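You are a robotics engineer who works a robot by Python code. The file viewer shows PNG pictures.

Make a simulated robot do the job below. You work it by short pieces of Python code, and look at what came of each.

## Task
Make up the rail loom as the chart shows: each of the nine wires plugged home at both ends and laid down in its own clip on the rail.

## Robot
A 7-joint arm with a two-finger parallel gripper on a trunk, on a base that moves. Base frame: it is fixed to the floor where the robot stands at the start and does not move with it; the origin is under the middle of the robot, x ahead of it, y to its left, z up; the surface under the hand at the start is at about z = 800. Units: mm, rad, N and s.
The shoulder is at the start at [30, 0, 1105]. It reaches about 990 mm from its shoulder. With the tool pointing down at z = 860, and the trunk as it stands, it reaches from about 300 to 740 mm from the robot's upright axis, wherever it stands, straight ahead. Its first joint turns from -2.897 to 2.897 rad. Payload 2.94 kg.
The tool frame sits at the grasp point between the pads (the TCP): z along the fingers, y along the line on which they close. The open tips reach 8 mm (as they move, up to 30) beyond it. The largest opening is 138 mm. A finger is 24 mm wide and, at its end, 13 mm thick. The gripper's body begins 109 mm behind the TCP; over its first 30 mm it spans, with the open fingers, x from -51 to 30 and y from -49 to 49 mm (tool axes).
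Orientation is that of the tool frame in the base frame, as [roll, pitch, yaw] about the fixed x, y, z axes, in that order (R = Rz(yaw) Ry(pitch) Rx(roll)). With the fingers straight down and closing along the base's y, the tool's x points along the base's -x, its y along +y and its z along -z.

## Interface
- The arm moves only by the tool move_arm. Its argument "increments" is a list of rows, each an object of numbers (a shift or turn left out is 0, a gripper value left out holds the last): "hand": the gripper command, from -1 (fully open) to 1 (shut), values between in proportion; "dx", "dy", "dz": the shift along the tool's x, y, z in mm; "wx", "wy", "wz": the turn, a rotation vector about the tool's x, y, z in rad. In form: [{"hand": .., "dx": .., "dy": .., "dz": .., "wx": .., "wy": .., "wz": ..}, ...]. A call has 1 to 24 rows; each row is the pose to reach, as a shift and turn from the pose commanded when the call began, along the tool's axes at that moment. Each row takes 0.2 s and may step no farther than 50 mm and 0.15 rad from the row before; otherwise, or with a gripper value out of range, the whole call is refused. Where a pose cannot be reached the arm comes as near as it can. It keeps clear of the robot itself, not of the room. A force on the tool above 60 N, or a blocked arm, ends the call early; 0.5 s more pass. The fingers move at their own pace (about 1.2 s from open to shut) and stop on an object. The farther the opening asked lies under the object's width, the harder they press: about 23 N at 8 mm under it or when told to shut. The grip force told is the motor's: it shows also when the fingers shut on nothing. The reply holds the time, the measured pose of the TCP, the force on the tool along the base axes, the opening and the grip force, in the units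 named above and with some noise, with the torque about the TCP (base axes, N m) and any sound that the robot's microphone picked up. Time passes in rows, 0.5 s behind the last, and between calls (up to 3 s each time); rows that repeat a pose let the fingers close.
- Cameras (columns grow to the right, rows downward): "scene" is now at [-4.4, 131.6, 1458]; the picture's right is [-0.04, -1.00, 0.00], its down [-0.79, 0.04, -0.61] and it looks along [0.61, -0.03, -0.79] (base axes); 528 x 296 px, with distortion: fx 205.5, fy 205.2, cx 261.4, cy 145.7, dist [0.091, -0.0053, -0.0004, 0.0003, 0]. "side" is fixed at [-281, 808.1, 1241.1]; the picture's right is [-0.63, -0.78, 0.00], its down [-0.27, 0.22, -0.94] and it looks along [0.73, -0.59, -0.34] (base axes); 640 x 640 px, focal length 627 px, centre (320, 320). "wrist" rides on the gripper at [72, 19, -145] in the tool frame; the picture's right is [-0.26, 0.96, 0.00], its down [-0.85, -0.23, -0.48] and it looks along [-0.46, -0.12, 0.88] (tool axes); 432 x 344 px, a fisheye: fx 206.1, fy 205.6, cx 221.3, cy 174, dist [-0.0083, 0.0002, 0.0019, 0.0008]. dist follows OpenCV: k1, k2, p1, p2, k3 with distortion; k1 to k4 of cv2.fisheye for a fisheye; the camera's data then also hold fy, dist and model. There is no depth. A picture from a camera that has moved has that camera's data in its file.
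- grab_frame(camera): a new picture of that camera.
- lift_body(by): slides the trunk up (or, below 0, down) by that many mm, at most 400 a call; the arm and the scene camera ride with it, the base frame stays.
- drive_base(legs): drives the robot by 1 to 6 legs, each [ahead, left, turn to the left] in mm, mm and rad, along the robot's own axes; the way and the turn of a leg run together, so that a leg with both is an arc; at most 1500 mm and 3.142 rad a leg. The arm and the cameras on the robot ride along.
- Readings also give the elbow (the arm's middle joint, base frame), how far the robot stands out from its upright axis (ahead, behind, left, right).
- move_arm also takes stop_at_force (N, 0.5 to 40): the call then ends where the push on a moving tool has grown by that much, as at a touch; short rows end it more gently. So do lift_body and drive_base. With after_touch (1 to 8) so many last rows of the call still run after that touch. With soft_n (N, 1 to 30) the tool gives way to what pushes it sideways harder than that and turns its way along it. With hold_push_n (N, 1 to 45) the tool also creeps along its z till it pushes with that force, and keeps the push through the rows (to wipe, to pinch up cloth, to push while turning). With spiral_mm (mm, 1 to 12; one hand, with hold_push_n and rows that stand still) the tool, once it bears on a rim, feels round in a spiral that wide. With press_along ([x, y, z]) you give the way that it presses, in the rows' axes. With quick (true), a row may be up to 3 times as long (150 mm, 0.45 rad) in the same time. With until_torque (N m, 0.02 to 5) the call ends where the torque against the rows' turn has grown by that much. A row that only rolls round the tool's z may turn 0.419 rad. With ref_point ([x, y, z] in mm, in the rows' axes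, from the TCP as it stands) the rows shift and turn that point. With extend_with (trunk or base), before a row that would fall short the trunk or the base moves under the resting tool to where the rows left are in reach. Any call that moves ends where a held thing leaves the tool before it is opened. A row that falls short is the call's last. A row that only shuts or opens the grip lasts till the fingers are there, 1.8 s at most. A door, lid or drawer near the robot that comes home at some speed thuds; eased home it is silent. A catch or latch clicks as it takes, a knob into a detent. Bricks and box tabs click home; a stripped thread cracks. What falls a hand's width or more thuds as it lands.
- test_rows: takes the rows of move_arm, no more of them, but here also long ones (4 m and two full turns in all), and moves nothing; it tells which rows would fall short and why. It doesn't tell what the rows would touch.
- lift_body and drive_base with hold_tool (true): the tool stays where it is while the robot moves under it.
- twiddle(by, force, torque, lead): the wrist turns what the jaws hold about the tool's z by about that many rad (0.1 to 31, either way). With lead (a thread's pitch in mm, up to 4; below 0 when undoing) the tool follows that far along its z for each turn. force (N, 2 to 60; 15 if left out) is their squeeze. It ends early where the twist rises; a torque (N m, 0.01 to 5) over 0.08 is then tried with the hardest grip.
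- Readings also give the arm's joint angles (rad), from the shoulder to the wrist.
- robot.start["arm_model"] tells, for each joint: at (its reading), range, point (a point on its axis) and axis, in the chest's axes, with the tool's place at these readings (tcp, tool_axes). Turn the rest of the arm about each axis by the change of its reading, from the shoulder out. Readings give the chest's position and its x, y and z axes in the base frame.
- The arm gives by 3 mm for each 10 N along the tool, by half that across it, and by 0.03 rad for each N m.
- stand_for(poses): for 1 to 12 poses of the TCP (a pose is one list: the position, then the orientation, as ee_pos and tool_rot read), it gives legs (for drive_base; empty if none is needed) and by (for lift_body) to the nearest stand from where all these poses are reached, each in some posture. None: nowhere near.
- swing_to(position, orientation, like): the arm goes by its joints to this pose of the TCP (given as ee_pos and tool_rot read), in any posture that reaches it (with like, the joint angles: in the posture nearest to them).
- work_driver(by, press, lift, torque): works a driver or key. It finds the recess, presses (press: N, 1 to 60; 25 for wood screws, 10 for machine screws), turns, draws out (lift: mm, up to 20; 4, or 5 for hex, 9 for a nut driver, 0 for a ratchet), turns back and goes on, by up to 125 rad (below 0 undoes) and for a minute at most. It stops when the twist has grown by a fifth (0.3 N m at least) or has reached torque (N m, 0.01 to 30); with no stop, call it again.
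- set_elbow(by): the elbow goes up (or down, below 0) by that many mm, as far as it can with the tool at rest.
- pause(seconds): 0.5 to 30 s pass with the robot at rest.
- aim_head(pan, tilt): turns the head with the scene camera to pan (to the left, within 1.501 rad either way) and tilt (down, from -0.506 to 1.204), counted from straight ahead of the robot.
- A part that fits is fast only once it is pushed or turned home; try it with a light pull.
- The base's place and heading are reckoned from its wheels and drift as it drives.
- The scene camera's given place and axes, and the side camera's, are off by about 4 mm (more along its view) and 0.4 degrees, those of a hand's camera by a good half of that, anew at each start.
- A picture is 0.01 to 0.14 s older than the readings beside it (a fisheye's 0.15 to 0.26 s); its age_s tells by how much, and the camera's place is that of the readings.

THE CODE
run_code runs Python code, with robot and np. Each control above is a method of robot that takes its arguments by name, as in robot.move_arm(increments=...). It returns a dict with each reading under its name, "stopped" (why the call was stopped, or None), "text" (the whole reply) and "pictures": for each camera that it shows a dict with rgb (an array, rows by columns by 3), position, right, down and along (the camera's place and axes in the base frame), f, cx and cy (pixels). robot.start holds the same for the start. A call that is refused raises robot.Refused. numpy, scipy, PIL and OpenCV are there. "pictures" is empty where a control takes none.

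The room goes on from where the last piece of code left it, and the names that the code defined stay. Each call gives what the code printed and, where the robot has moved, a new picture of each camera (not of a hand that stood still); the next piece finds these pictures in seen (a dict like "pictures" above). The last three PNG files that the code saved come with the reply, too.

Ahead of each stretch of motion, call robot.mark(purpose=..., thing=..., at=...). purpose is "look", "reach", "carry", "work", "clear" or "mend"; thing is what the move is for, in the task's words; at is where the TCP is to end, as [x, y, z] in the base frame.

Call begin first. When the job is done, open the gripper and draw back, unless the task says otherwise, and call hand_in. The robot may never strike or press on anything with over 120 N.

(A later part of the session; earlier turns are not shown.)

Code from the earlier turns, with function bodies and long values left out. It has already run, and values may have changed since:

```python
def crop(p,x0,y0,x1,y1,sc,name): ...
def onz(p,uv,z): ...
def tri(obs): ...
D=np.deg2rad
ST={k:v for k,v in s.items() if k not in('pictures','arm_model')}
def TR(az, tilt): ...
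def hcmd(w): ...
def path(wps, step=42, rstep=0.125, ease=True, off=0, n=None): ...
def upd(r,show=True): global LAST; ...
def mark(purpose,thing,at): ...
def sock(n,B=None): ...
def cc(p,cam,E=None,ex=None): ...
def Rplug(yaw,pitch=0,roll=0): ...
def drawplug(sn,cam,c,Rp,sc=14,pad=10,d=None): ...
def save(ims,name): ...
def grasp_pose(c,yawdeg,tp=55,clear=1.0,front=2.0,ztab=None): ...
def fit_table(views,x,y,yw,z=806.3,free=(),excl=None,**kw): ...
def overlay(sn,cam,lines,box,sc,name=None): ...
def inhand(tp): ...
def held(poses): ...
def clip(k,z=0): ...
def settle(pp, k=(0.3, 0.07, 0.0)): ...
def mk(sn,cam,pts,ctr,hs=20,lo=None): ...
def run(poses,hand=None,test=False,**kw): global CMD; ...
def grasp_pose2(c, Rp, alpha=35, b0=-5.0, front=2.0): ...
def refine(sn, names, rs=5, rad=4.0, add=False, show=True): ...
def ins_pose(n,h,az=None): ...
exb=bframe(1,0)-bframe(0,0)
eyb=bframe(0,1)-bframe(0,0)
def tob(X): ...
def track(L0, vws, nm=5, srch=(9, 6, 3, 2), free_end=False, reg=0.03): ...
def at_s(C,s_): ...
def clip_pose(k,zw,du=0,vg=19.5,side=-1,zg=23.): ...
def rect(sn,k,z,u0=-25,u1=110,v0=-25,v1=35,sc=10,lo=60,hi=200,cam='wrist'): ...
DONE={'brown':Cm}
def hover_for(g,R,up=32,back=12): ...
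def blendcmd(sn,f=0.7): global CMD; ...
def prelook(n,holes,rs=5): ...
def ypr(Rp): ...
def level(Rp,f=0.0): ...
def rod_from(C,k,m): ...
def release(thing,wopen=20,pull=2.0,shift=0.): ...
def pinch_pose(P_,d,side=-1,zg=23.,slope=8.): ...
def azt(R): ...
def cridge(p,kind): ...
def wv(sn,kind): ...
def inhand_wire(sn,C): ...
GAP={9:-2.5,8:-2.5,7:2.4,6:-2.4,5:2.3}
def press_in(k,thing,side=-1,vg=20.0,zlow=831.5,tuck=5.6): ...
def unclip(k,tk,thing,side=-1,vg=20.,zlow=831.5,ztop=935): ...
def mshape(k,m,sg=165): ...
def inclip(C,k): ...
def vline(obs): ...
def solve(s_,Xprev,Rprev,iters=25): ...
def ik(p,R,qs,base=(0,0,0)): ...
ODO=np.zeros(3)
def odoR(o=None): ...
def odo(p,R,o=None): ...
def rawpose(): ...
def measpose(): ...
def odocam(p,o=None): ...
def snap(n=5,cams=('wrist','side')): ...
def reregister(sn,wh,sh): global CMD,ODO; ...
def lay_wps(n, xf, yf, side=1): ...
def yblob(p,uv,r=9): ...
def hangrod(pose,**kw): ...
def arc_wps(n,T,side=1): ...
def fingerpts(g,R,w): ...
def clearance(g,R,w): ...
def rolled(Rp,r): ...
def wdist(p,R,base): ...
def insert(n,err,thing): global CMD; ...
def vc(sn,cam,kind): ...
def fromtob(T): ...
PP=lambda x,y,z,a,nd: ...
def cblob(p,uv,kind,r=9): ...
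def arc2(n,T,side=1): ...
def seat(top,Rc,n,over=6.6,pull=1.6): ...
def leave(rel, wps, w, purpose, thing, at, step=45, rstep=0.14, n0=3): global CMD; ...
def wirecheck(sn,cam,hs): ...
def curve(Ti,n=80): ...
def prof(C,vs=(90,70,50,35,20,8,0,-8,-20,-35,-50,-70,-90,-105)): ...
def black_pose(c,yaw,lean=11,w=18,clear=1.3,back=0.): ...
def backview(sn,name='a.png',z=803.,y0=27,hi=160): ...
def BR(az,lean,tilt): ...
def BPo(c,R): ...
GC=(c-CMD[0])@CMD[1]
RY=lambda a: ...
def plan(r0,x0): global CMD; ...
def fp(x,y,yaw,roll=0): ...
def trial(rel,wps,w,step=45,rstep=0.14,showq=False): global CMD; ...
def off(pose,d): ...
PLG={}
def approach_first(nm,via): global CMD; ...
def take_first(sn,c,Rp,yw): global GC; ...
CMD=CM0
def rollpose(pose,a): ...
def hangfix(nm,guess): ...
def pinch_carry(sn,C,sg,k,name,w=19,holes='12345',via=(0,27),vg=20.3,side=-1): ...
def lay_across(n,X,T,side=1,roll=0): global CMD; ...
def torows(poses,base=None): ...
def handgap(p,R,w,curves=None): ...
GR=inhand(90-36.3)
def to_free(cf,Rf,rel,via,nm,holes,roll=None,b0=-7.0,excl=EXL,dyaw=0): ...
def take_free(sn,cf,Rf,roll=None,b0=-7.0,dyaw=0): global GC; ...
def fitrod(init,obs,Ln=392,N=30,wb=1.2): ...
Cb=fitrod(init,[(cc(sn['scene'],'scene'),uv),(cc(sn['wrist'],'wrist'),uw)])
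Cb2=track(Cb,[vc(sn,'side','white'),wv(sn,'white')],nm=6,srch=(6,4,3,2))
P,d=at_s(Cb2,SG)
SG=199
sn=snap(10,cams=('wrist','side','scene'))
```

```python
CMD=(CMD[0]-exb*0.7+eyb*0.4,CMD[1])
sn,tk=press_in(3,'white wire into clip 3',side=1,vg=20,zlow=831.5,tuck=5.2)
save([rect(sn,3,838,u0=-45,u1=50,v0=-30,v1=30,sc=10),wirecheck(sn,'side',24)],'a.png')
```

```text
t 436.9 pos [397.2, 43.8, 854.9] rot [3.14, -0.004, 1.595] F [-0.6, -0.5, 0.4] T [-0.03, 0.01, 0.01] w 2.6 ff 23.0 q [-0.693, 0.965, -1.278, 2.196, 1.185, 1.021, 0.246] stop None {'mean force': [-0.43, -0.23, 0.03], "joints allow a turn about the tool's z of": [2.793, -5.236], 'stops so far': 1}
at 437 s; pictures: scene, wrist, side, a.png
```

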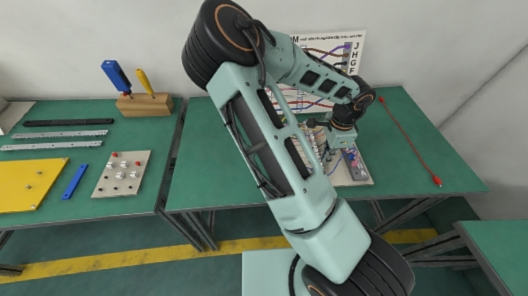

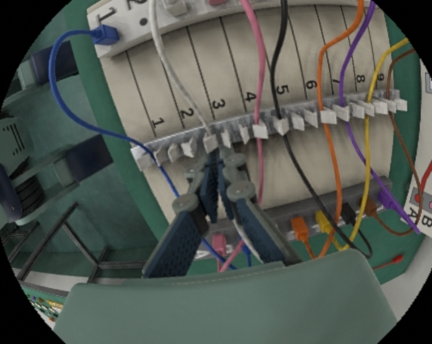

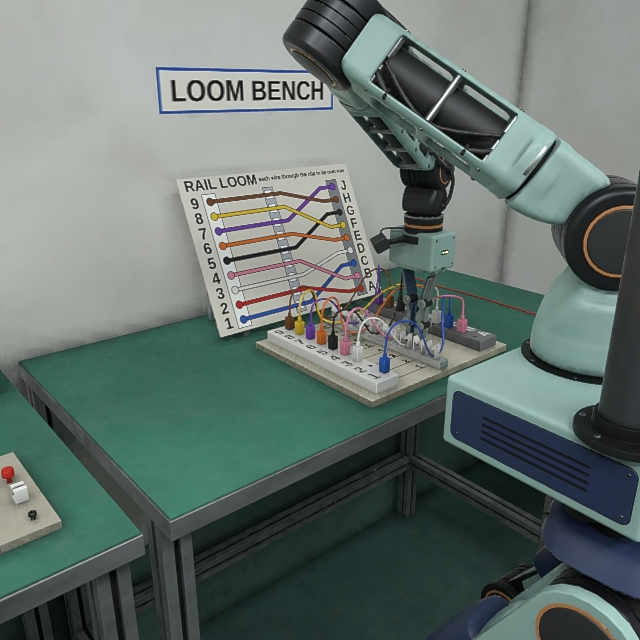

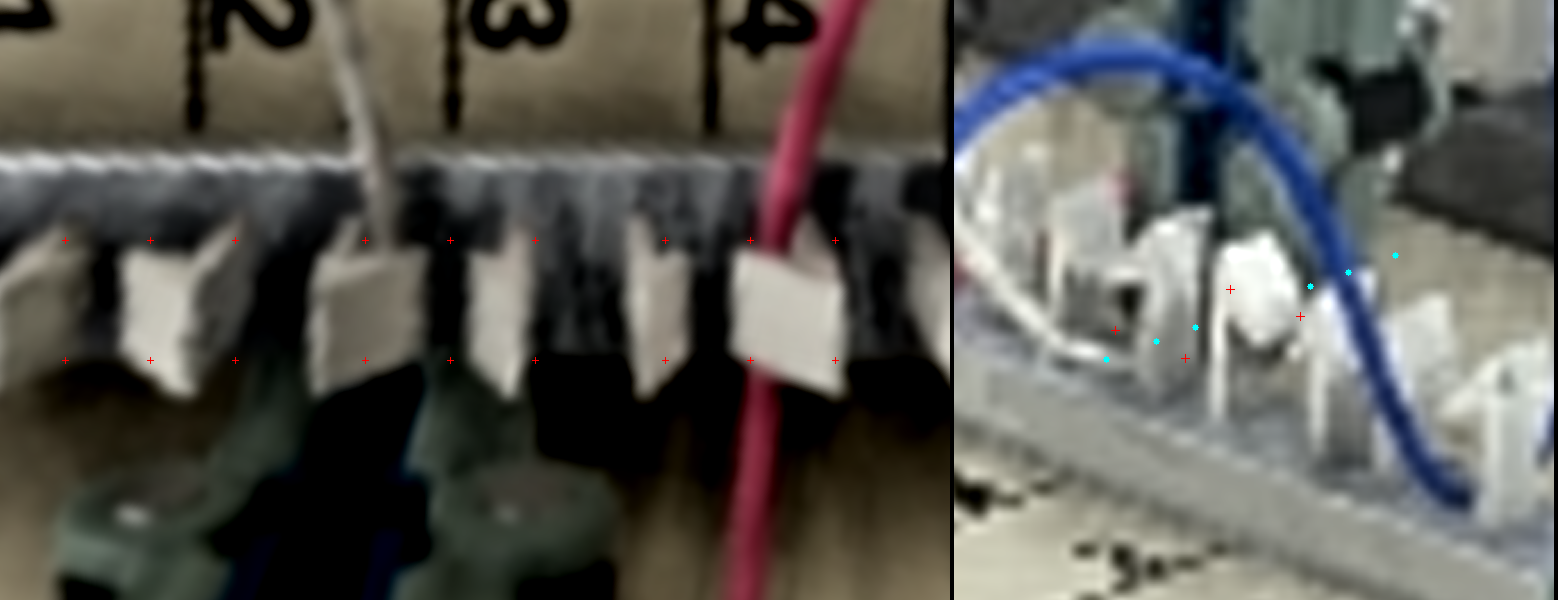

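```python
sn=unclip(3,tk,'white wire in clip 3',side=1,vg=20.0)
save([rect(sn,3,838,-75,75,-30,35,9)],'a.png')
crop(sn['side'],320,260,500,410,6,'b.png')
```

```text
t 439.3 pos [401.8, 44.3, 957.8] rot [-3.14, 0.002, 1.595] F [-0.1, -0.1, -0.5] T [0.0, 0.01, 0.0] w 18.0 ff 0.1 q [-0.831, 0.848, -1.534, 2.112, 0.934, 1.196, 0.403] stop None {"joints allow a turn about the tool's z of": [2.793, -4.014], 'stops so far': 1}
at 439 s; pictures: scene, wrist, side, a.png, b.png
```

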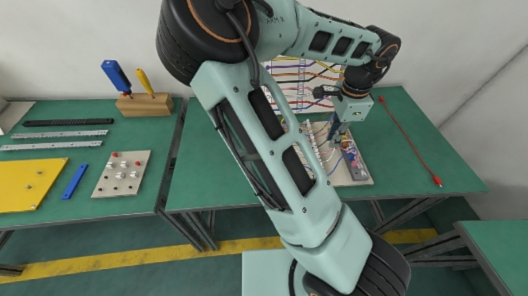

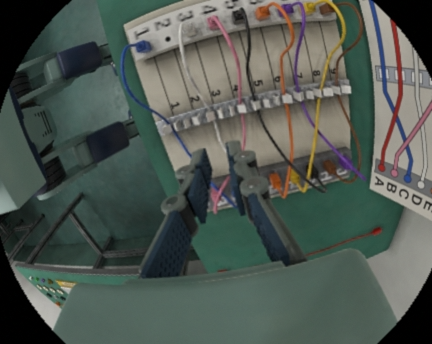

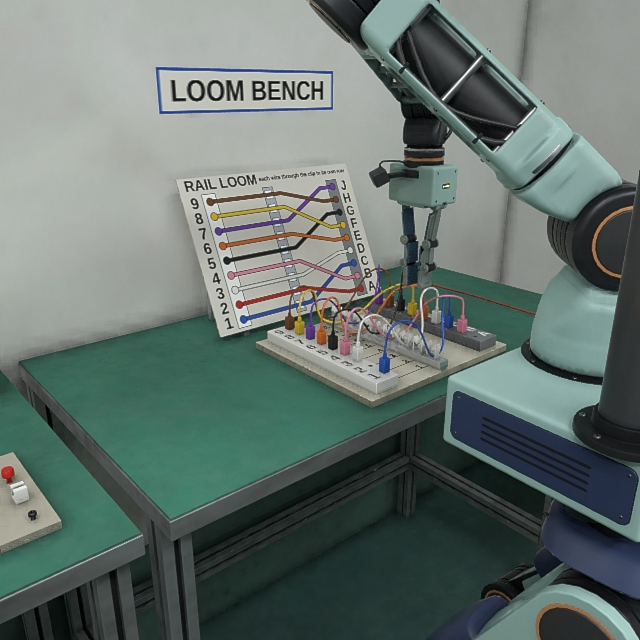

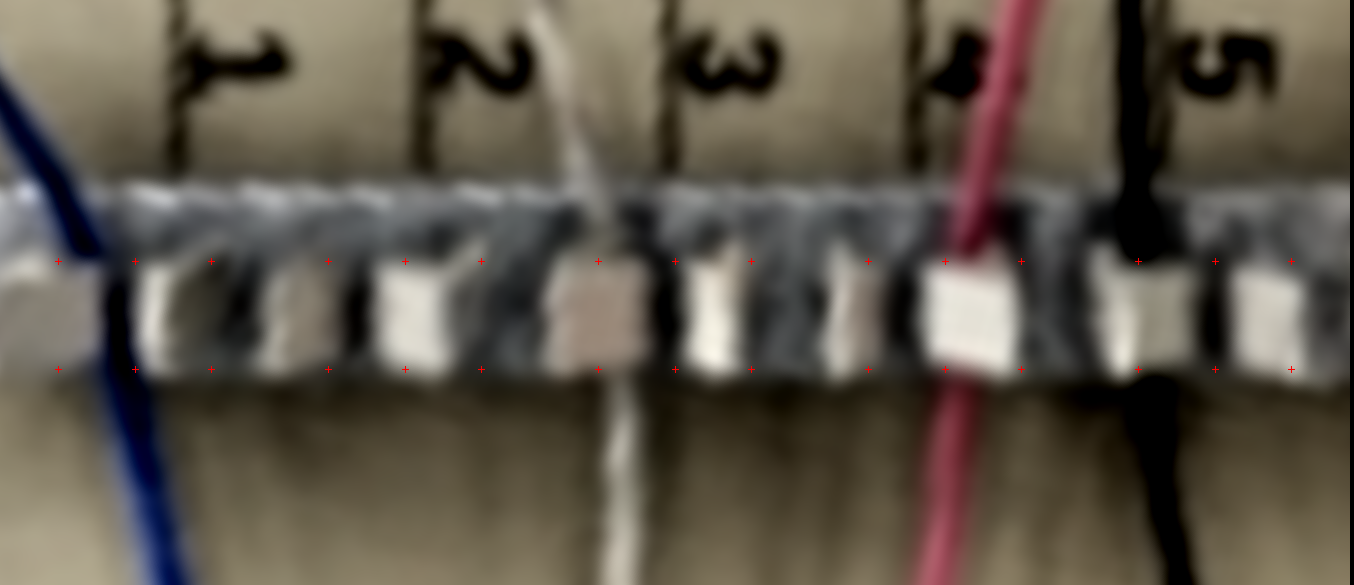

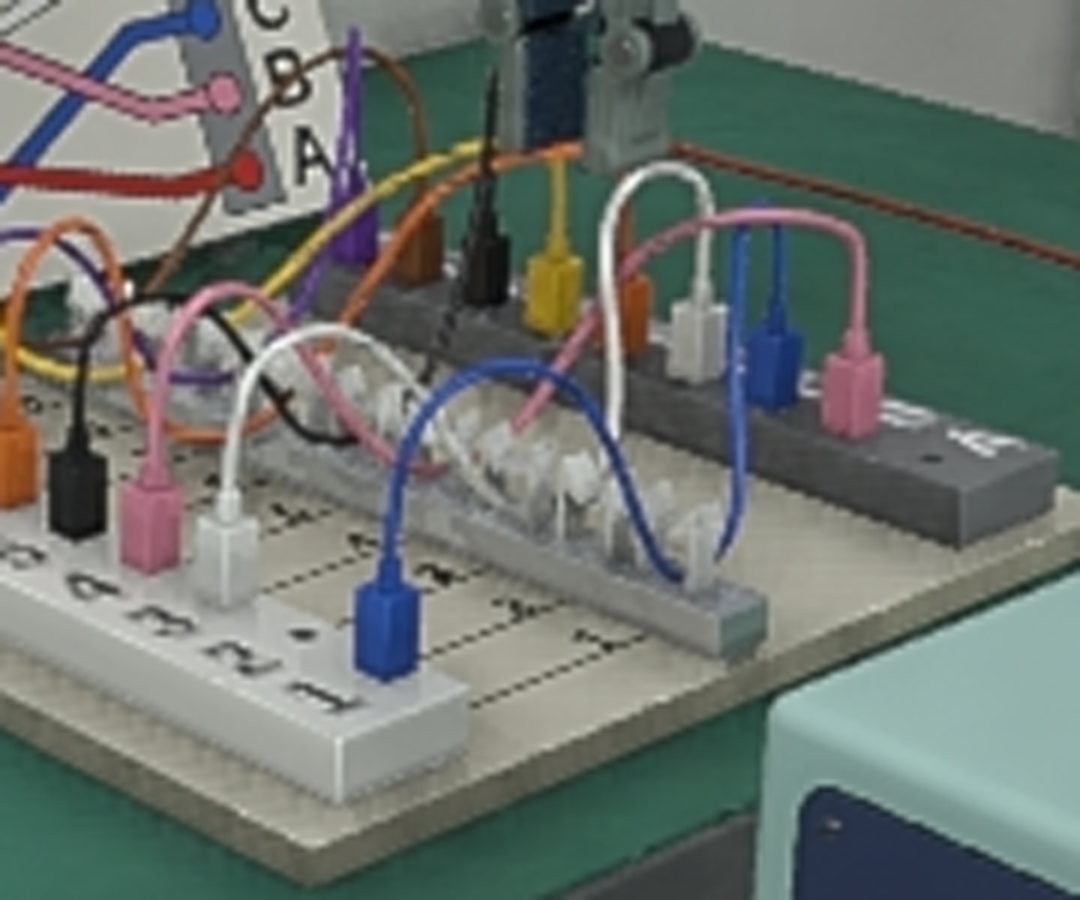

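```python
sn=snap(10,cams=('wrist','side','scene'))
refine(sn,['2'],rs=4,rad=3)
init=curve([(60,115,856),(60,113,882),(56,95,903),(52,70,900),(50,45,872),(52,20,841),(55,0,829),(56,-20,829),(58,-38,842),(64,-52,872),(74,-72,905),(86,-100,903),(90,-115,856)])
Cw=track(init,[vc(sn,'side','white'),wv(sn,'white')],nm=6,srch=(9,6,4,3,2))
prof(Cw); inclip(Cw,3)
a=overlay(sn,'wrist',[Cw],(110,0,290,220),4); b=overlay(sn,'side',[Cw],(320,260,500,400),5)
save([a,b],'a.png')
crop(sn['scene'],365,85,460,200,8,'b.png')
```

```text
holes [('2', [-2.1, -0.1])]
pose corr [ 1.82 -0.79 -0.54 -1.32 -1.9  -1.69]
length 390 top 907, med res 0.16
[(90, [54.0, 904.0]), (70, [50.0, 897.0]), (50, [46.0, 873.0]), (35, [47.0, 853.0]), (20, [51.0, 839.0]), (8, [53.0, 833.0]), (0, [54.0, 830.0]), (-8, [54.0, 830.0]), (-20, [55.0, 831.0]), (-35, [57.0, 841.0]), (-50, [73.0, 879.0]), (-70, [84.0, 906.0]), (-90, [88.0, 906.0]), (-105, [90.0, 899.0])]
clip 3 (du,z) at v=+5,0,-5: [(-6.5, 831.8), (-5.9, 830.4), (-5.6, 829.7)]
at 439 s; pictures: a.png, b.png
```

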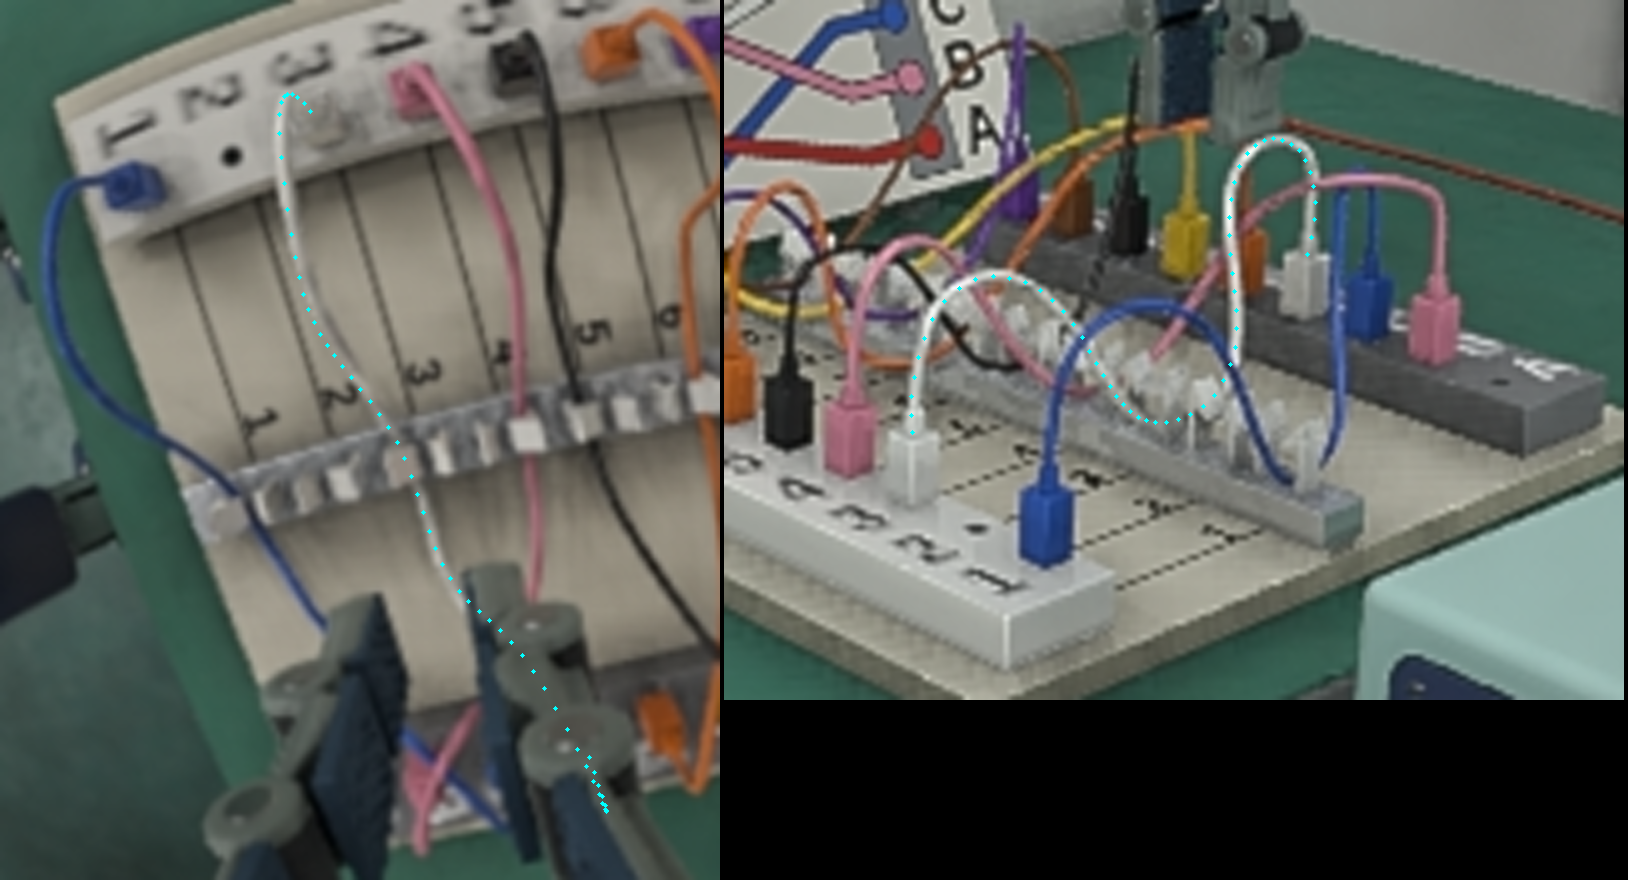

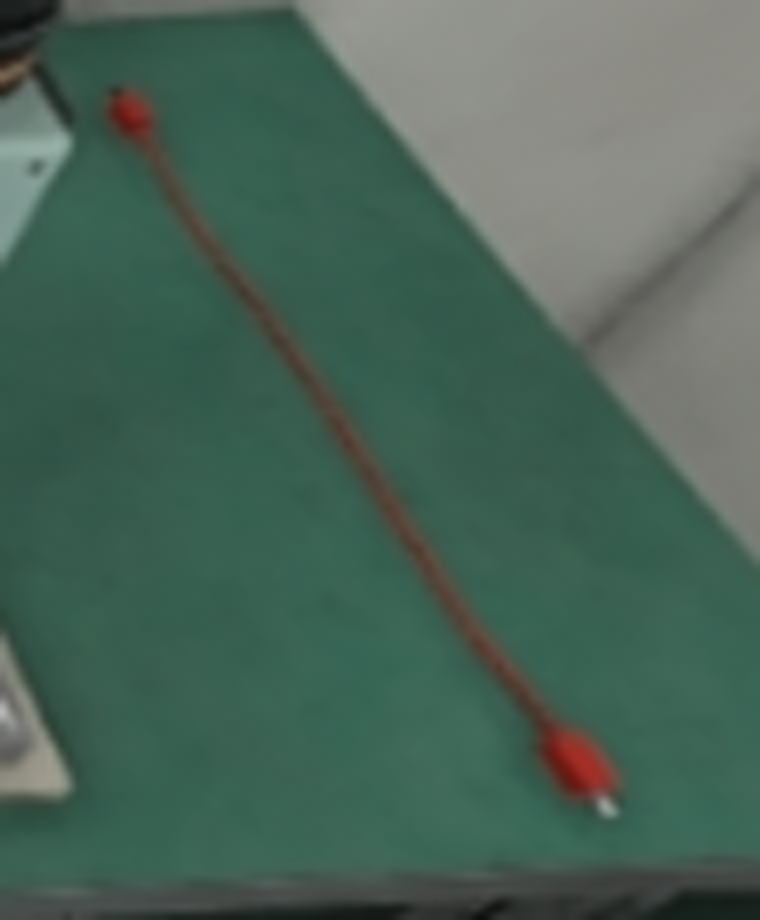

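```python
DONE['white']=Cw
pc=cc(sn['scene'],'scene'); u=cblob(sn['scene'],(437,181),'red',6); X=onz(pc,u,806.3); print(X)
uf=cblob(sn['scene'],(381,99),'red',5); print(onz(pc,uf,806.3))
X=np.ravel(X)
PLG['red']=fit_table([(sn,'scene')],X[0],X[1],D(181))
save([drawplug(sn,'scene',PLG['red'][0],PLG['red'][1],pad=14)],'a.png')
print(ST['stands out'],ST['robot x, y, heading'],ODO,ST['elbow'])
```

```text
[ 323.98 -318.67  806.3 ]
[ 742.64 -308.5   806.3 ]
plug [ 322.67 -317.63  806.3 ] yaw 182.2 pitch 0.0 roll 0.0 rms 3.9
[449.0, 283.0, 283.0, 283.0] [2.0, 158.1, -0.008] [ 0.88 -2.26 -0.  ] [241.9, 337.5, 1339.5]
at 439 s; pictures: a.png
```

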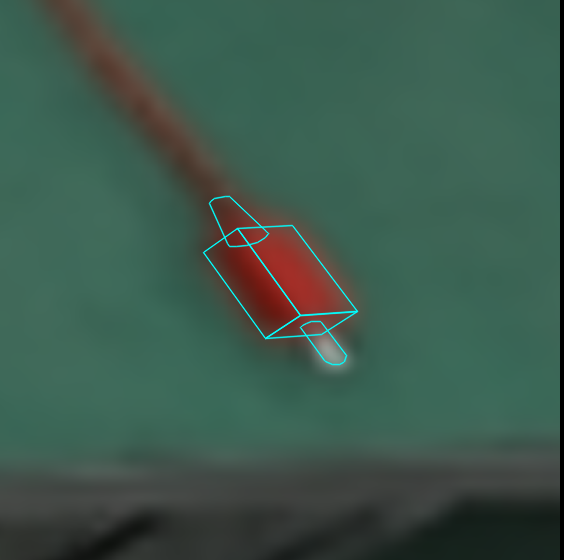

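```python
GC0,GR0=GC.copy(),GR.copy()
GC=np.array([-5.8,0.1,29.5]); GR=inhand(55)
c0,_,y0=PLG['red']; g,Rg=grasp_pose(c0,y0,clear=1.5,front=2.4); hv=hover_for(g,Rg,28,10)
T=(365,-200)
hang,_=arc_wps('2',T,-1); hang=rollpose(off(hang,(0,0,8)),6)
keys={'grasp':(g,Rg),'hover':hv,'hang':hang,'ins2':ins_pose('2',0),'insA':ins_pose('A',0),'clip':clip_pose(2,831.5,side=-1),'pinch':clip_pose(2,1010,side=-1),'free':grasp_pose2(np.array([365,-155,811.]),Rplug(D(-80),D(22)),b0=-7)}
for i,w_ in enumerate(arc2('2',T,-1)[:4]): keys['arc%d'%i]=w_
for b in ((25,100),(2,60),(-10,30),(-25,10),(-30,0)):
    print(b,{k:round(wdist(*v,b)) for k,v in keys.items()})
    print('   horiz',{k:round(np.linalg.norm((v[0]-272*v[1][:,2])[:2]-[b[0]+30,b[1]])) for k,v in keys.items()})
for k in ('ins2','insA','clip','free'):
    print(k,{n:round(v,1) for n,v in handgap(*keys[k],13 if k[:3]=='ins' else 3 if k=='clip' else 24).items() if v<30})
```

```text
(25, 100) {'grasp': 666, 'hover': 667, 'hang': 525, 'ins2': 402, 'insA': 445, 'clip': 320, 'pinch': 376, 'free': 301, 'arc0': 480, 'arc1': 431, 'arc2': 387, 'arc3': 372}
   horiz {'grasp': 654, 'hover': 661, 'hang': 392, 'ins2': 402, 'insA': 445, 'clip': 319, 'pinch': 319, 'free': 299, 'arc0': 355, 'arc1': 321, 'arc2': 319, 'arc3': 354}
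(2, 60) {'grasp': 661, 'hover': 662, 'hang': 528, 'ins2': 446, 'insA': 433, 'clip': 343, 'pinch': 396, 'free': 313, 'arc0': 483, 'arc1': 443, 'arc2': 412, 'arc3': 410}
   horiz {'grasp': 649, 'hover': 656, 'hang': 396, 'ins2': 445, 'insA': 432, 'clip': 342, 'pinch': 342, 'free': 311, 'arc0': 359, 'arc1': 338, 'arc2': 349, 'arc3': 394}
(-10, 30) {'grasp': 654, 'hover': 656, 'hang': 528, 'ins2': 475, 'insA': 422, 'clip': 358, 'pinch': 409, 'free': 321, 'arc0': 485, 'arc1': 452, 'arc2': 429, 'arc3': 435}
   horiz {'grasp': 643, 'hover': 650, 'hang': 397, 'ins2': 474, 'insA': 422, 'clip': 357, 'pinch': 357, 'free': 318, 'arc0': 361, 'arc1': 349, 'arc2': 369, 'arc3': 420}
(-25, 10) {'grasp': 657, 'hover': 658, 'hang': 535, 'ins2': 499, 'insA': 423, 'clip': 376, 'pinch': 425, 'free': 335, 'arc0': 492, 'arc1': 464, 'arc2': 447, 'arc3': 458}
   horiz {'grasp': 645, 'hover': 652, 'hang': 406, 'ins2': 499, 'insA': 422, 'clip': 375, 'pinch': 375, 'free': 332, 'arc0': 371, 'arc1': 364, 'arc2': 390, 'arc3': 444}
(-30, 0) {'grasp': 657, 'hover': 658, 'hang': 537, 'ins2': 510, 'insA': 421, 'clip': 383, 'pinch': 431, 'free': 340, 'arc0': 494, 'arc1': 468, 'arc2': 454, 'arc3': 468}
   horiz {'grasp': 645, 'hover': 652, 'hang': 408, 'ins2': 509, 'insA': 421, 'clip': 382, 'pinch': 382, 'free': 337, 'arc0': 374, 'arc1': 370, 'arc2': 398, 'arc3': 454}
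ins2 {'blue': np.float64(4.9), 'white': np.float64(2.2)}
insA {'pink': np.float64(2.4)}
clip {'blue': np.float64(12.1), 'white': np.float64(-1.8)}
free {'blue': np.float64(7.2), 'pink': np.float64(1.2)}
at 439 s; pictures: none, as the robot has not moved
```

```python
p0,R0c=measpose()
for f_ in np.linspace(0,1,8):
    hg=handgap(p0+f_*np.array([-22,-145,0]),R0c,18); k=min(hg,key=hg.get); print(k,round(hg[k]),end=' | ')
print()
mark('reach','near plug of the red wire',g)
r=upd(robot.drive_base(legs=[[-21,-145,0]]))
print(ST['robot x, y, heading'])
sn=snap(10,cams=('wrist','side','scene'))
save([mk(sn,'wrist',[sock('A'),sock('2')],sock('A'),60),mk(sn,'scene',[sock('A'),sock('2')],clip(1,832),60)],'a.png')
```

```text
white 40 | white 28 | white 24 | white 26 | pink 26 | pink 29 | pink 38 | pink 52 | 
t 441.3 pos [380.3, -101.1, 957.1] rot [-3.141, 0.002, 1.594] F [-0.3, 0.9, 0.0] T [-0.05, -0.02, 0.03] w 18.0 ff 0.1 q [-0.829, 0.848, -1.531, 2.112, 0.934, 1.196, 0.403] stop None {'stops so far': 1}
[-16.1, 12.7, -0.006]
at 441 s; pictures: scene, wrist, side, a.png
```

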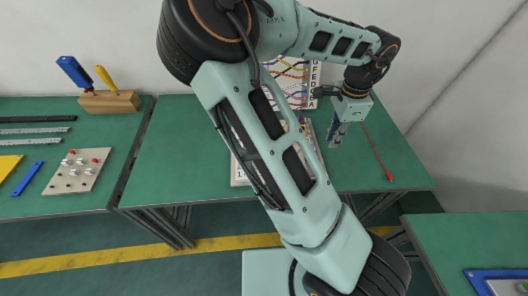

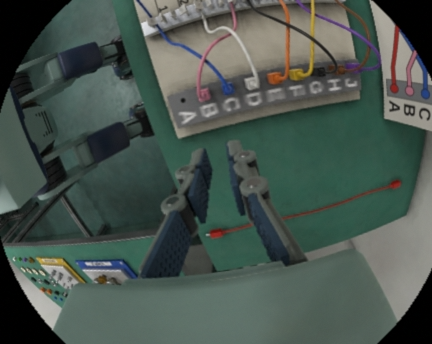

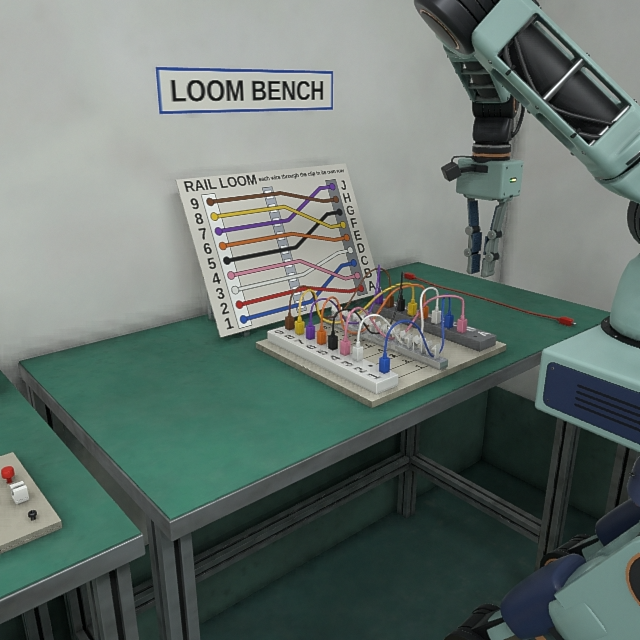

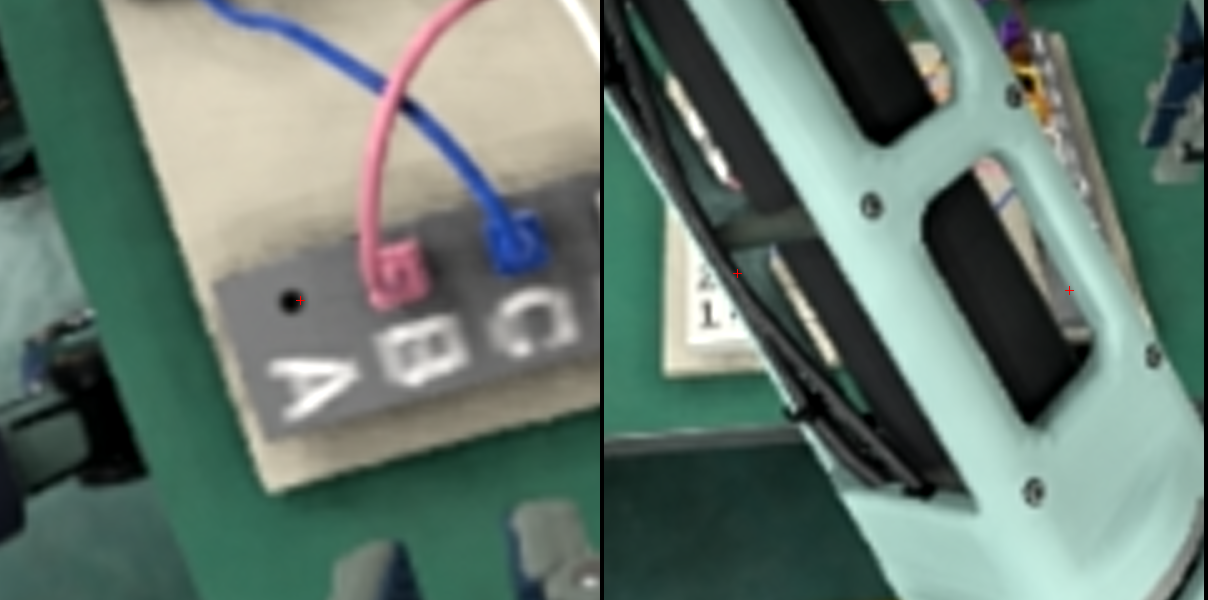

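```python
CMD=measpose(); BASE=(-16,13)
REF={'side':sn['side'],'scene':sn['scene']}
refine(sn,['A'],rs=4,rad=3)
c0,_,y0=PLG['red']
for v in ([(sn,'scene')],[(sn,'side')],[(sn,'wrist')]): fit_table(v,c0[0],c0[1],D(y0))
PLG['red']=fit_table([(sn,'scene'),(sn,'side'),(sn,'wrist')],c0[0],c0[1],D(y0))
c0,Rp0,y0=PLG['red']
save([drawplug(sn,k,c0,Rp0,pad=14) for k in('scene','side','wrist')],'a.png')
g,Rg=grasp_pose(c0,y0,clear=1.5,front=2.4); hv=hover_for(g,Rg,28,10)
via=[((372,-210,940),TR(135,26))]
pp=settle(path(via+[hv],step=45,rstep=0.14),(0.25,0,0,0))
print(len(pp),run(pp,hand=hcmd(22),test=True))
for p,R in pp: 
    hg=handgap(p,R,22); k=min(hg,key=hg.get); print(p.round(0),k,round(hg[k],0),round(wdist(p,R,BASE)),end=' | ')
```

```text
holes [('A', [-1.7, 0.3])]
pose corr [ 1.83 -0.23 -0.37 -0.36 -1.86 -0.63]
plug [ 322.2  -319.27  806.3 ] yaw 182.7 pitch 0.0 roll 0.0 rms 3.0
plug [ 323.67 -317.81  806.3 ] yaw 184.1 pitch 0.0 roll 0.0 rms 6.2
plug [ 322.48 -315.2   806.3 ] yaw 180.9 pitch 0.0 roll 0.0 rms 4.1
plug [ 322.46 -316.1   806.3 ] yaw 181.7 pitch 0.0 roll 0.0 rms 5.7
18 every row is in reach
[ 381. -112.  957.] pink 57.0 413 | [ 380. -128.  956.] pink 67.0 431 | [ 379. -144.  954.] pink 75.0 451 | [ 377. -160.  952.] pink 85.0 472 | [ 376. -176.  948.] pink 96.0 495 | [ 374. -191.  945.] pink 108.0 517 | [ 372. -207.  941.] pink 120.0 540 | [ 371. -222.  936.] pink 133.0 562 | [ 368. -237.  929.] pink 147.0 583 | [ 366. -251.  920.] pink 161.0 602 | [ 363. -266.  909.] pink 174.0 617 | [ 360. -280.  896.] pink 189.0 630 | [ 357. -294.  883.] pink 199.0 641 | [ 354. -308.  869.] white 207.0 649 | [ 352. -314.  863.] white 207.0 652 | [ 352. -315.  861.] white 207.0 652 | [ 352. -315.  861.] white 207.0 652 | [ 352. -315.  861.] white 207.0 652 |
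at 441 s; pictures: scene, wrist, side, a.png
```

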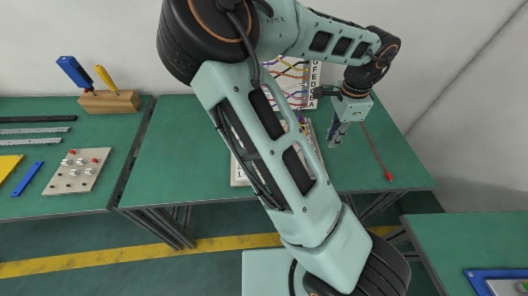

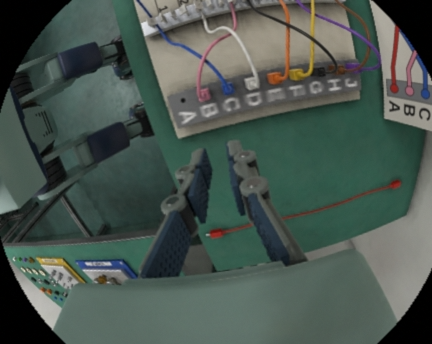

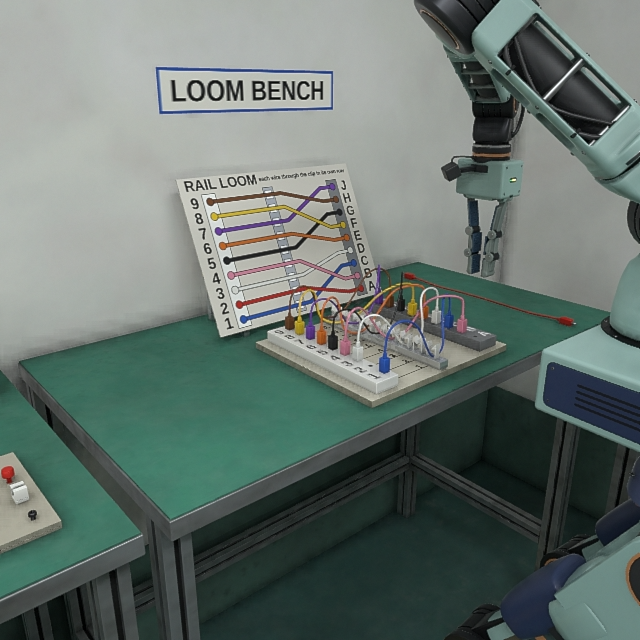

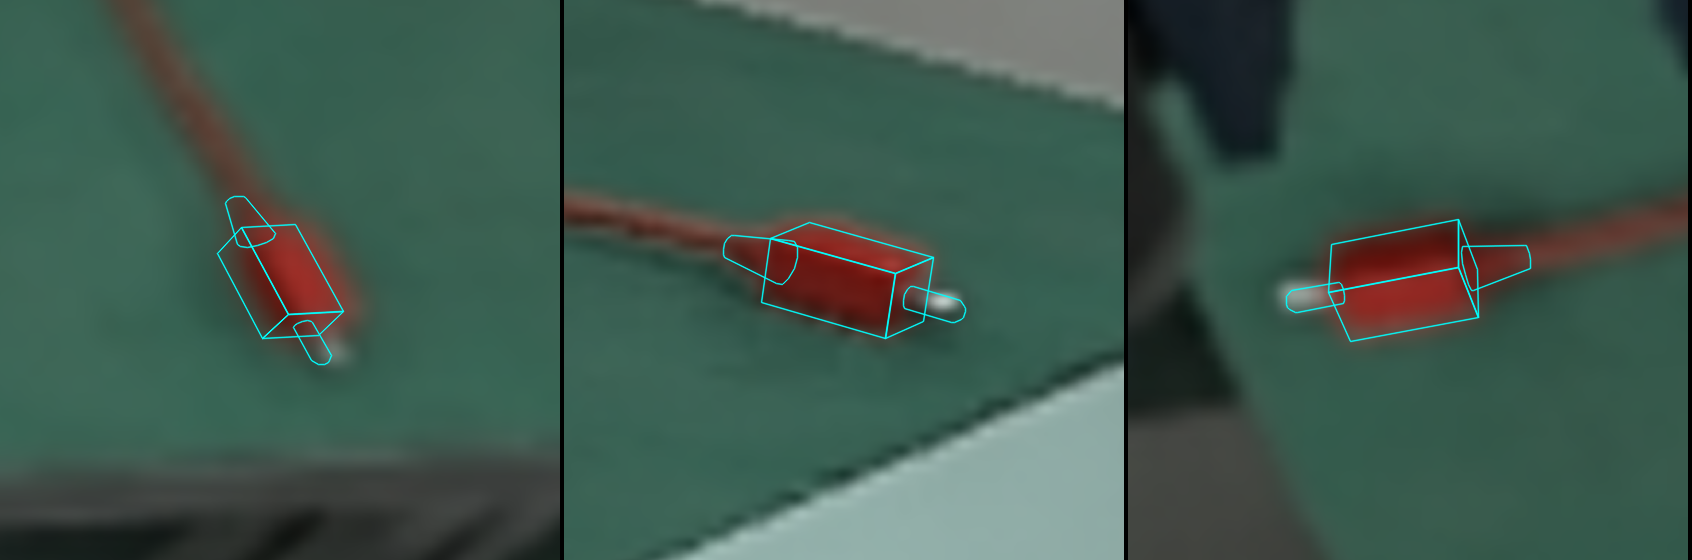

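```python
res_=approach_first('red',via)
print(res_[1],res_[3])
```

```text
18 every row is in reach
t 445.0 pos [351.0, -313.6, 861.4] rot [3.141, -0.96, -3.11] F [-0.6, 0.0, 0.2] T [-0.02, -0.01, 0.0] w 21.9 ff 0.0 q [0.129, 1.384, -0.901, 1.011, 0.25, 1.745, -0.876] stop None {'mean force': [-0.16, -0.22, -0.79], "joints allow a turn about the tool's z of": [4.189, -2.443], 'stops so far': 1}
read-cmd [-0.18 -0.61  0.22]
plug [ 320.61 -317.15  806.3 ] yaw 181.0 pitch 0.0 roll 0.0 rms 3.6
[ 320.61 -317.15  806.3 ] 181.01124853293956
at 445 s; pictures: scene, wrist, side, a.png
```

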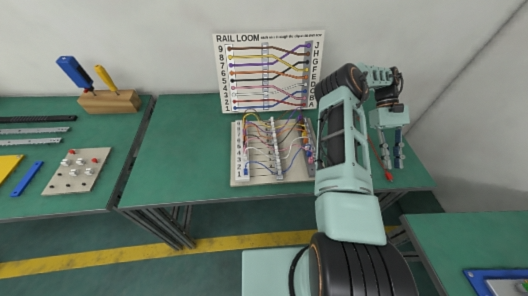

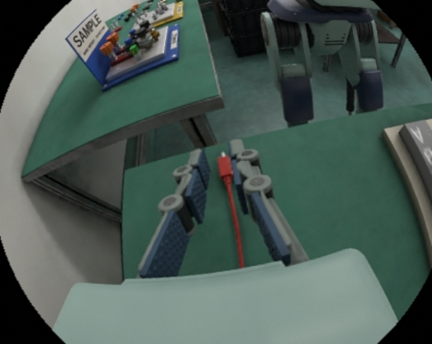

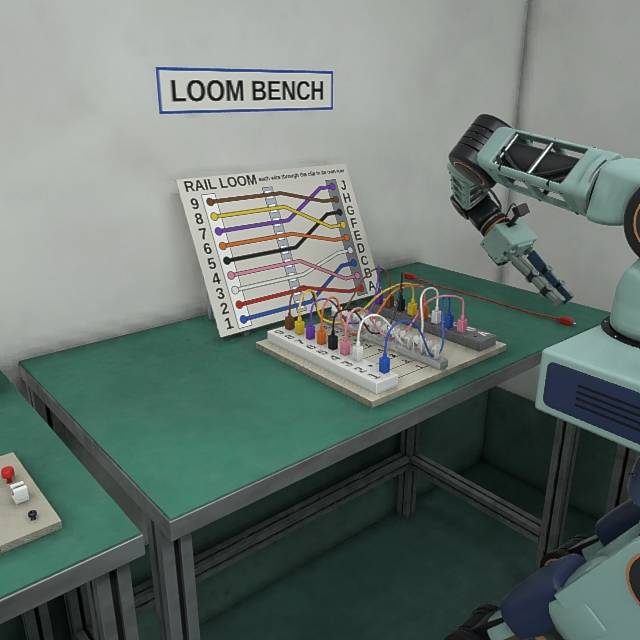

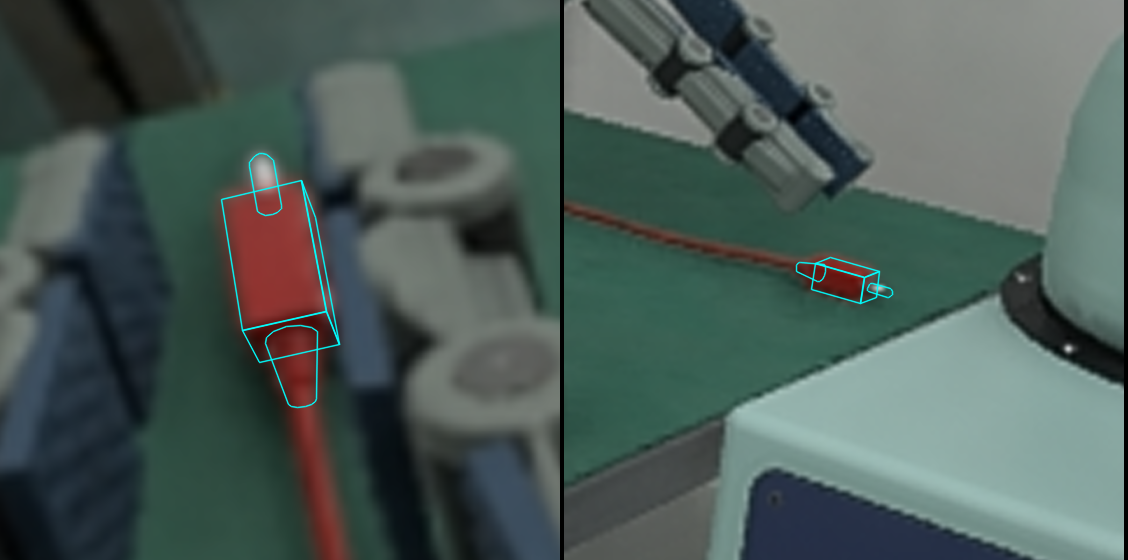

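```python
snR=snap(10,cams=('scene','side'))
sn,c=take_first(*res_)
```

```text
t 446.9 pos [341.7, -315.5, 828.0] rot [3.141, -0.961, -3.124] F [0.2, 0.7, -0.6] T [-0.03, -0.01, -0.04] w 13.1 ff 22.6 q [0.145, 1.429, -0.874, 1.016, 0.267, 1.7, -0.845] stop None {"joints allow a turn about the tool's z of": [4.189, -2.618], 'stops so far': 1}
pose-cmd [ 0.5  -1.13  0.56]
GC [-5.25  0.79 30.07] alpha 34.969994333794254
at 447 s; pictures: scene, wrist, side, a.png
```

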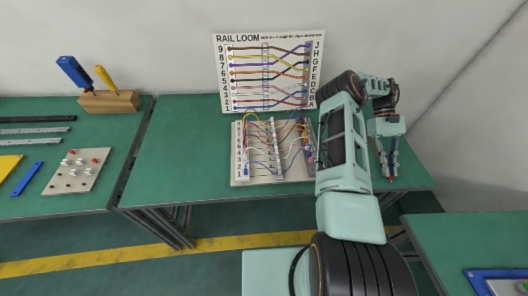

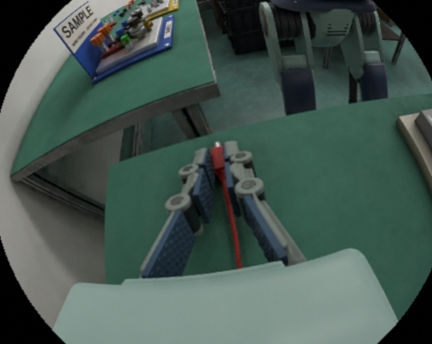

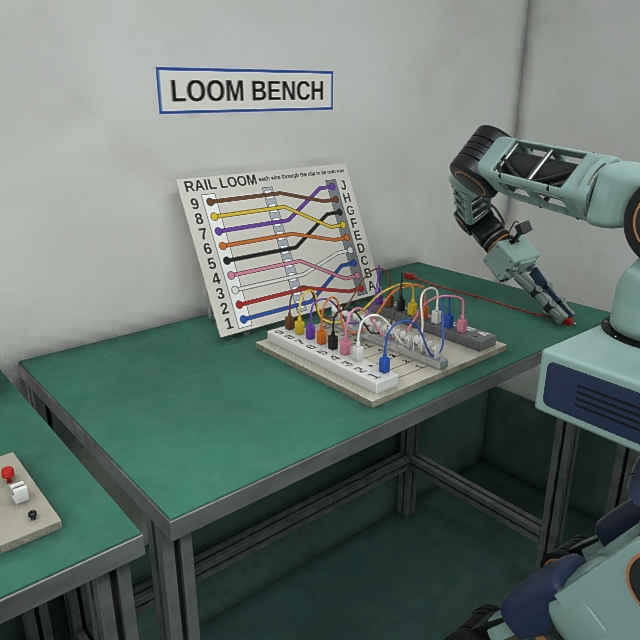

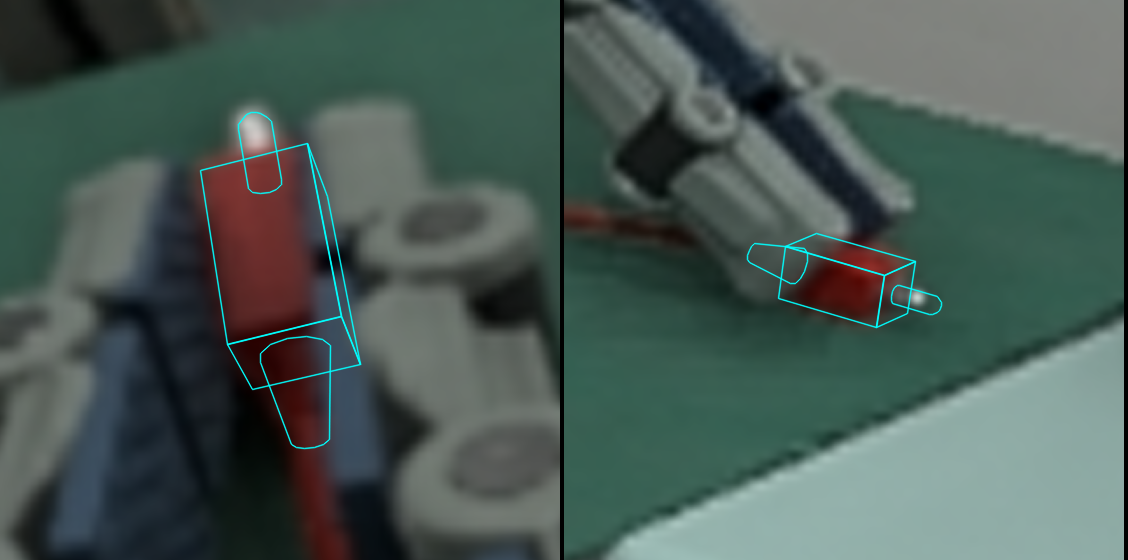

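```python
GC[1]=0.0
T=(366,-203)
hang,_=arc_wps('2',T,-1); hang=rollpose(off(hang,(0,0,8)),7)
ch,Rh=held([hang])[0]; print(ch,ypr(Rh),hang[0],wdist(*hang,BASE))
x,y=c[:2]
w=[PP(x+10,y,870,181,12),PP(x+38,y+8,1020,181,40),PP(x+66,y+45,1138,172,54),rollpose(PP(x+62,y+130,1158,133,55),3),hang]
pp=settle(path(w,step=42,rstep=0.13))
print(len(pp),run(pp,hand=1.0,test=True))
q=np.array(ST['joint angles'])
for i,(p,R) in enumerate(pp):
    q,e=ik(p,R,q)
    if i%3==0 or i==len(pp)-1: print(p.round(0),q.round(2),round(e,1),round(wdist(p,R,BASE)))
```

```text
[ 367.45  -99.01 1155.  ] [99.1  54.49 12.11] [ 371.19  -93.78 1184.84] 534.3526162865459
23 every row is in reach
[ 344. -317.  850.] [ 0.13  1.34 -0.88  1.11  0.27  1.64 -0.87] 0.0 638
[ 353. -314.  972.] [ 0.07  0.88 -0.9   1.41  0.26  1.47 -0.96] 0.0 583
[ 368. -302. 1093.] [ 0.04  0.53 -0.92  1.45  0.27  1.47 -0.92] 0.0 573
[ 382. -258. 1174.] [-0.07  0.32 -0.92  1.44  0.24  1.52 -0.59] 0.0 574
[ 381. -208. 1187.] [-0.23  0.23 -0.91  1.5   0.15  1.54 -0.05] 0.0 562
[ 379. -159. 1188.] [-0.37  0.16 -0.9   1.55  0.08  1.55  0.48] 0.0 550
[ 374. -115. 1187.] [-0.5   0.11 -0.89  1.6   0.04  1.57  1.  ] 0.0 539
[ 371.  -94. 1185.] [-0.56  0.09 -0.89  1.62  0.03  1.58  1.24] 0.0 534
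[ 371.  -94. 1185.] [-0.56  0.09 -0.89  1.62  0.03  1.58  1.25] 0.0 534
at 447 s; pictures: scene, wrist, side
```

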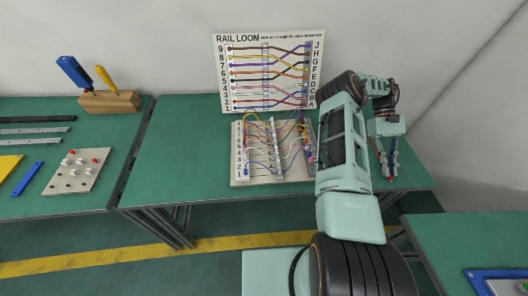

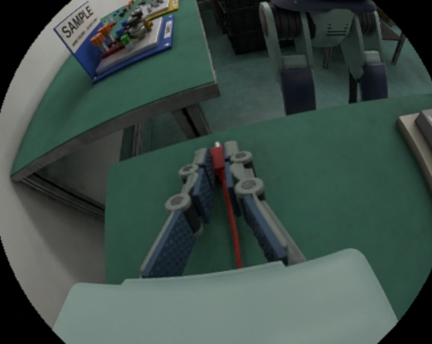

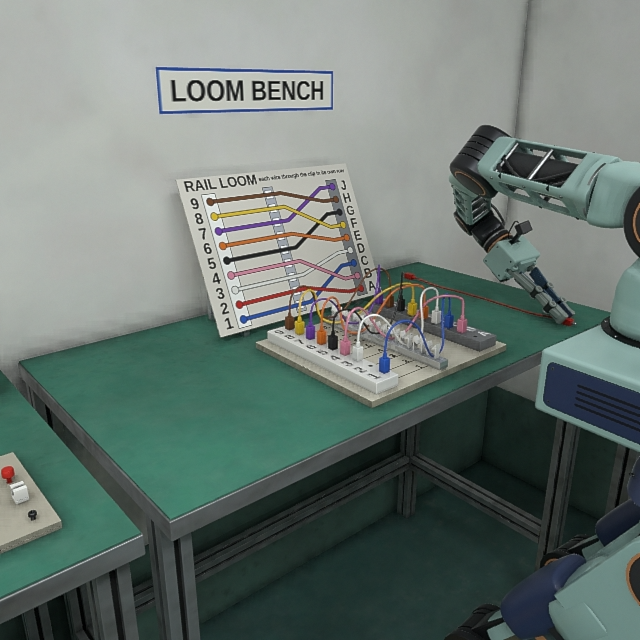

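```python
mark('carry','first plug of the red wire to socket 2',ins_pose('2',14.5)[0])
run(pp,hand=1.0)
```

```text
t 451.7 pos [371.3, -91.8, 1185.3] rot [-3.022, -0.002, 1.555] F [-0.4, -0.4, -0.3] T [-0.01, 0.0, -0.01] w 13.1 ff 22.6 q [-0.927, 0.609, -1.775, 1.621, 0.508, 1.728, 0.733] stop None {"joints allow a turn about the tool's z of": [2.618, -4.189], 'stops so far': 1}
at 452 s; pictures: scene, wrist, side
```

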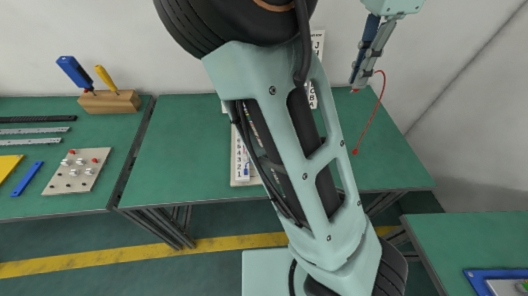

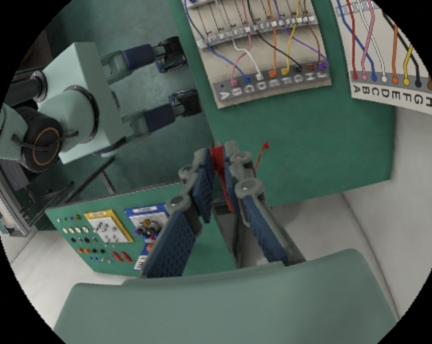

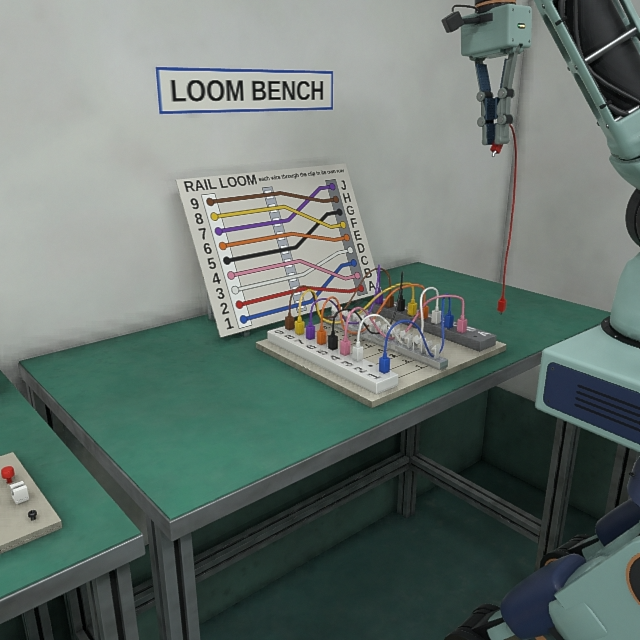

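```python
s2=snap(6,cams=('side','scene','wrist')); s2=snap(6,cams=('side','scene','wrist'))
pcs=[cc(s2[k],k) for k in('side','scene','wrist')]
u1=cblob(s2['side'],(502,304),'red',25); u1=cblob(s2['side'],u1,'red',9); u2=cblob(s2['scene'],(355,152),'red',10); u2=cblob(s2['scene'],u2,'red',5)
X,e=tri([(pcs[0],u1),(pcs[1],u2)]); print(u1,u2,X,e)
save([mk(s2,'side',[X],X,40),mk(s2,'scene',[X],X,30),mk(s2,'wrist',[X],X,40)],'a.png')
```

```text
[499.7  319.59] [350.24 146.33] [ 433.42 -241.01  798.63] [-3.18 -1.62  3.15  5.8 ]
at 456 s; pictures: a.png
```

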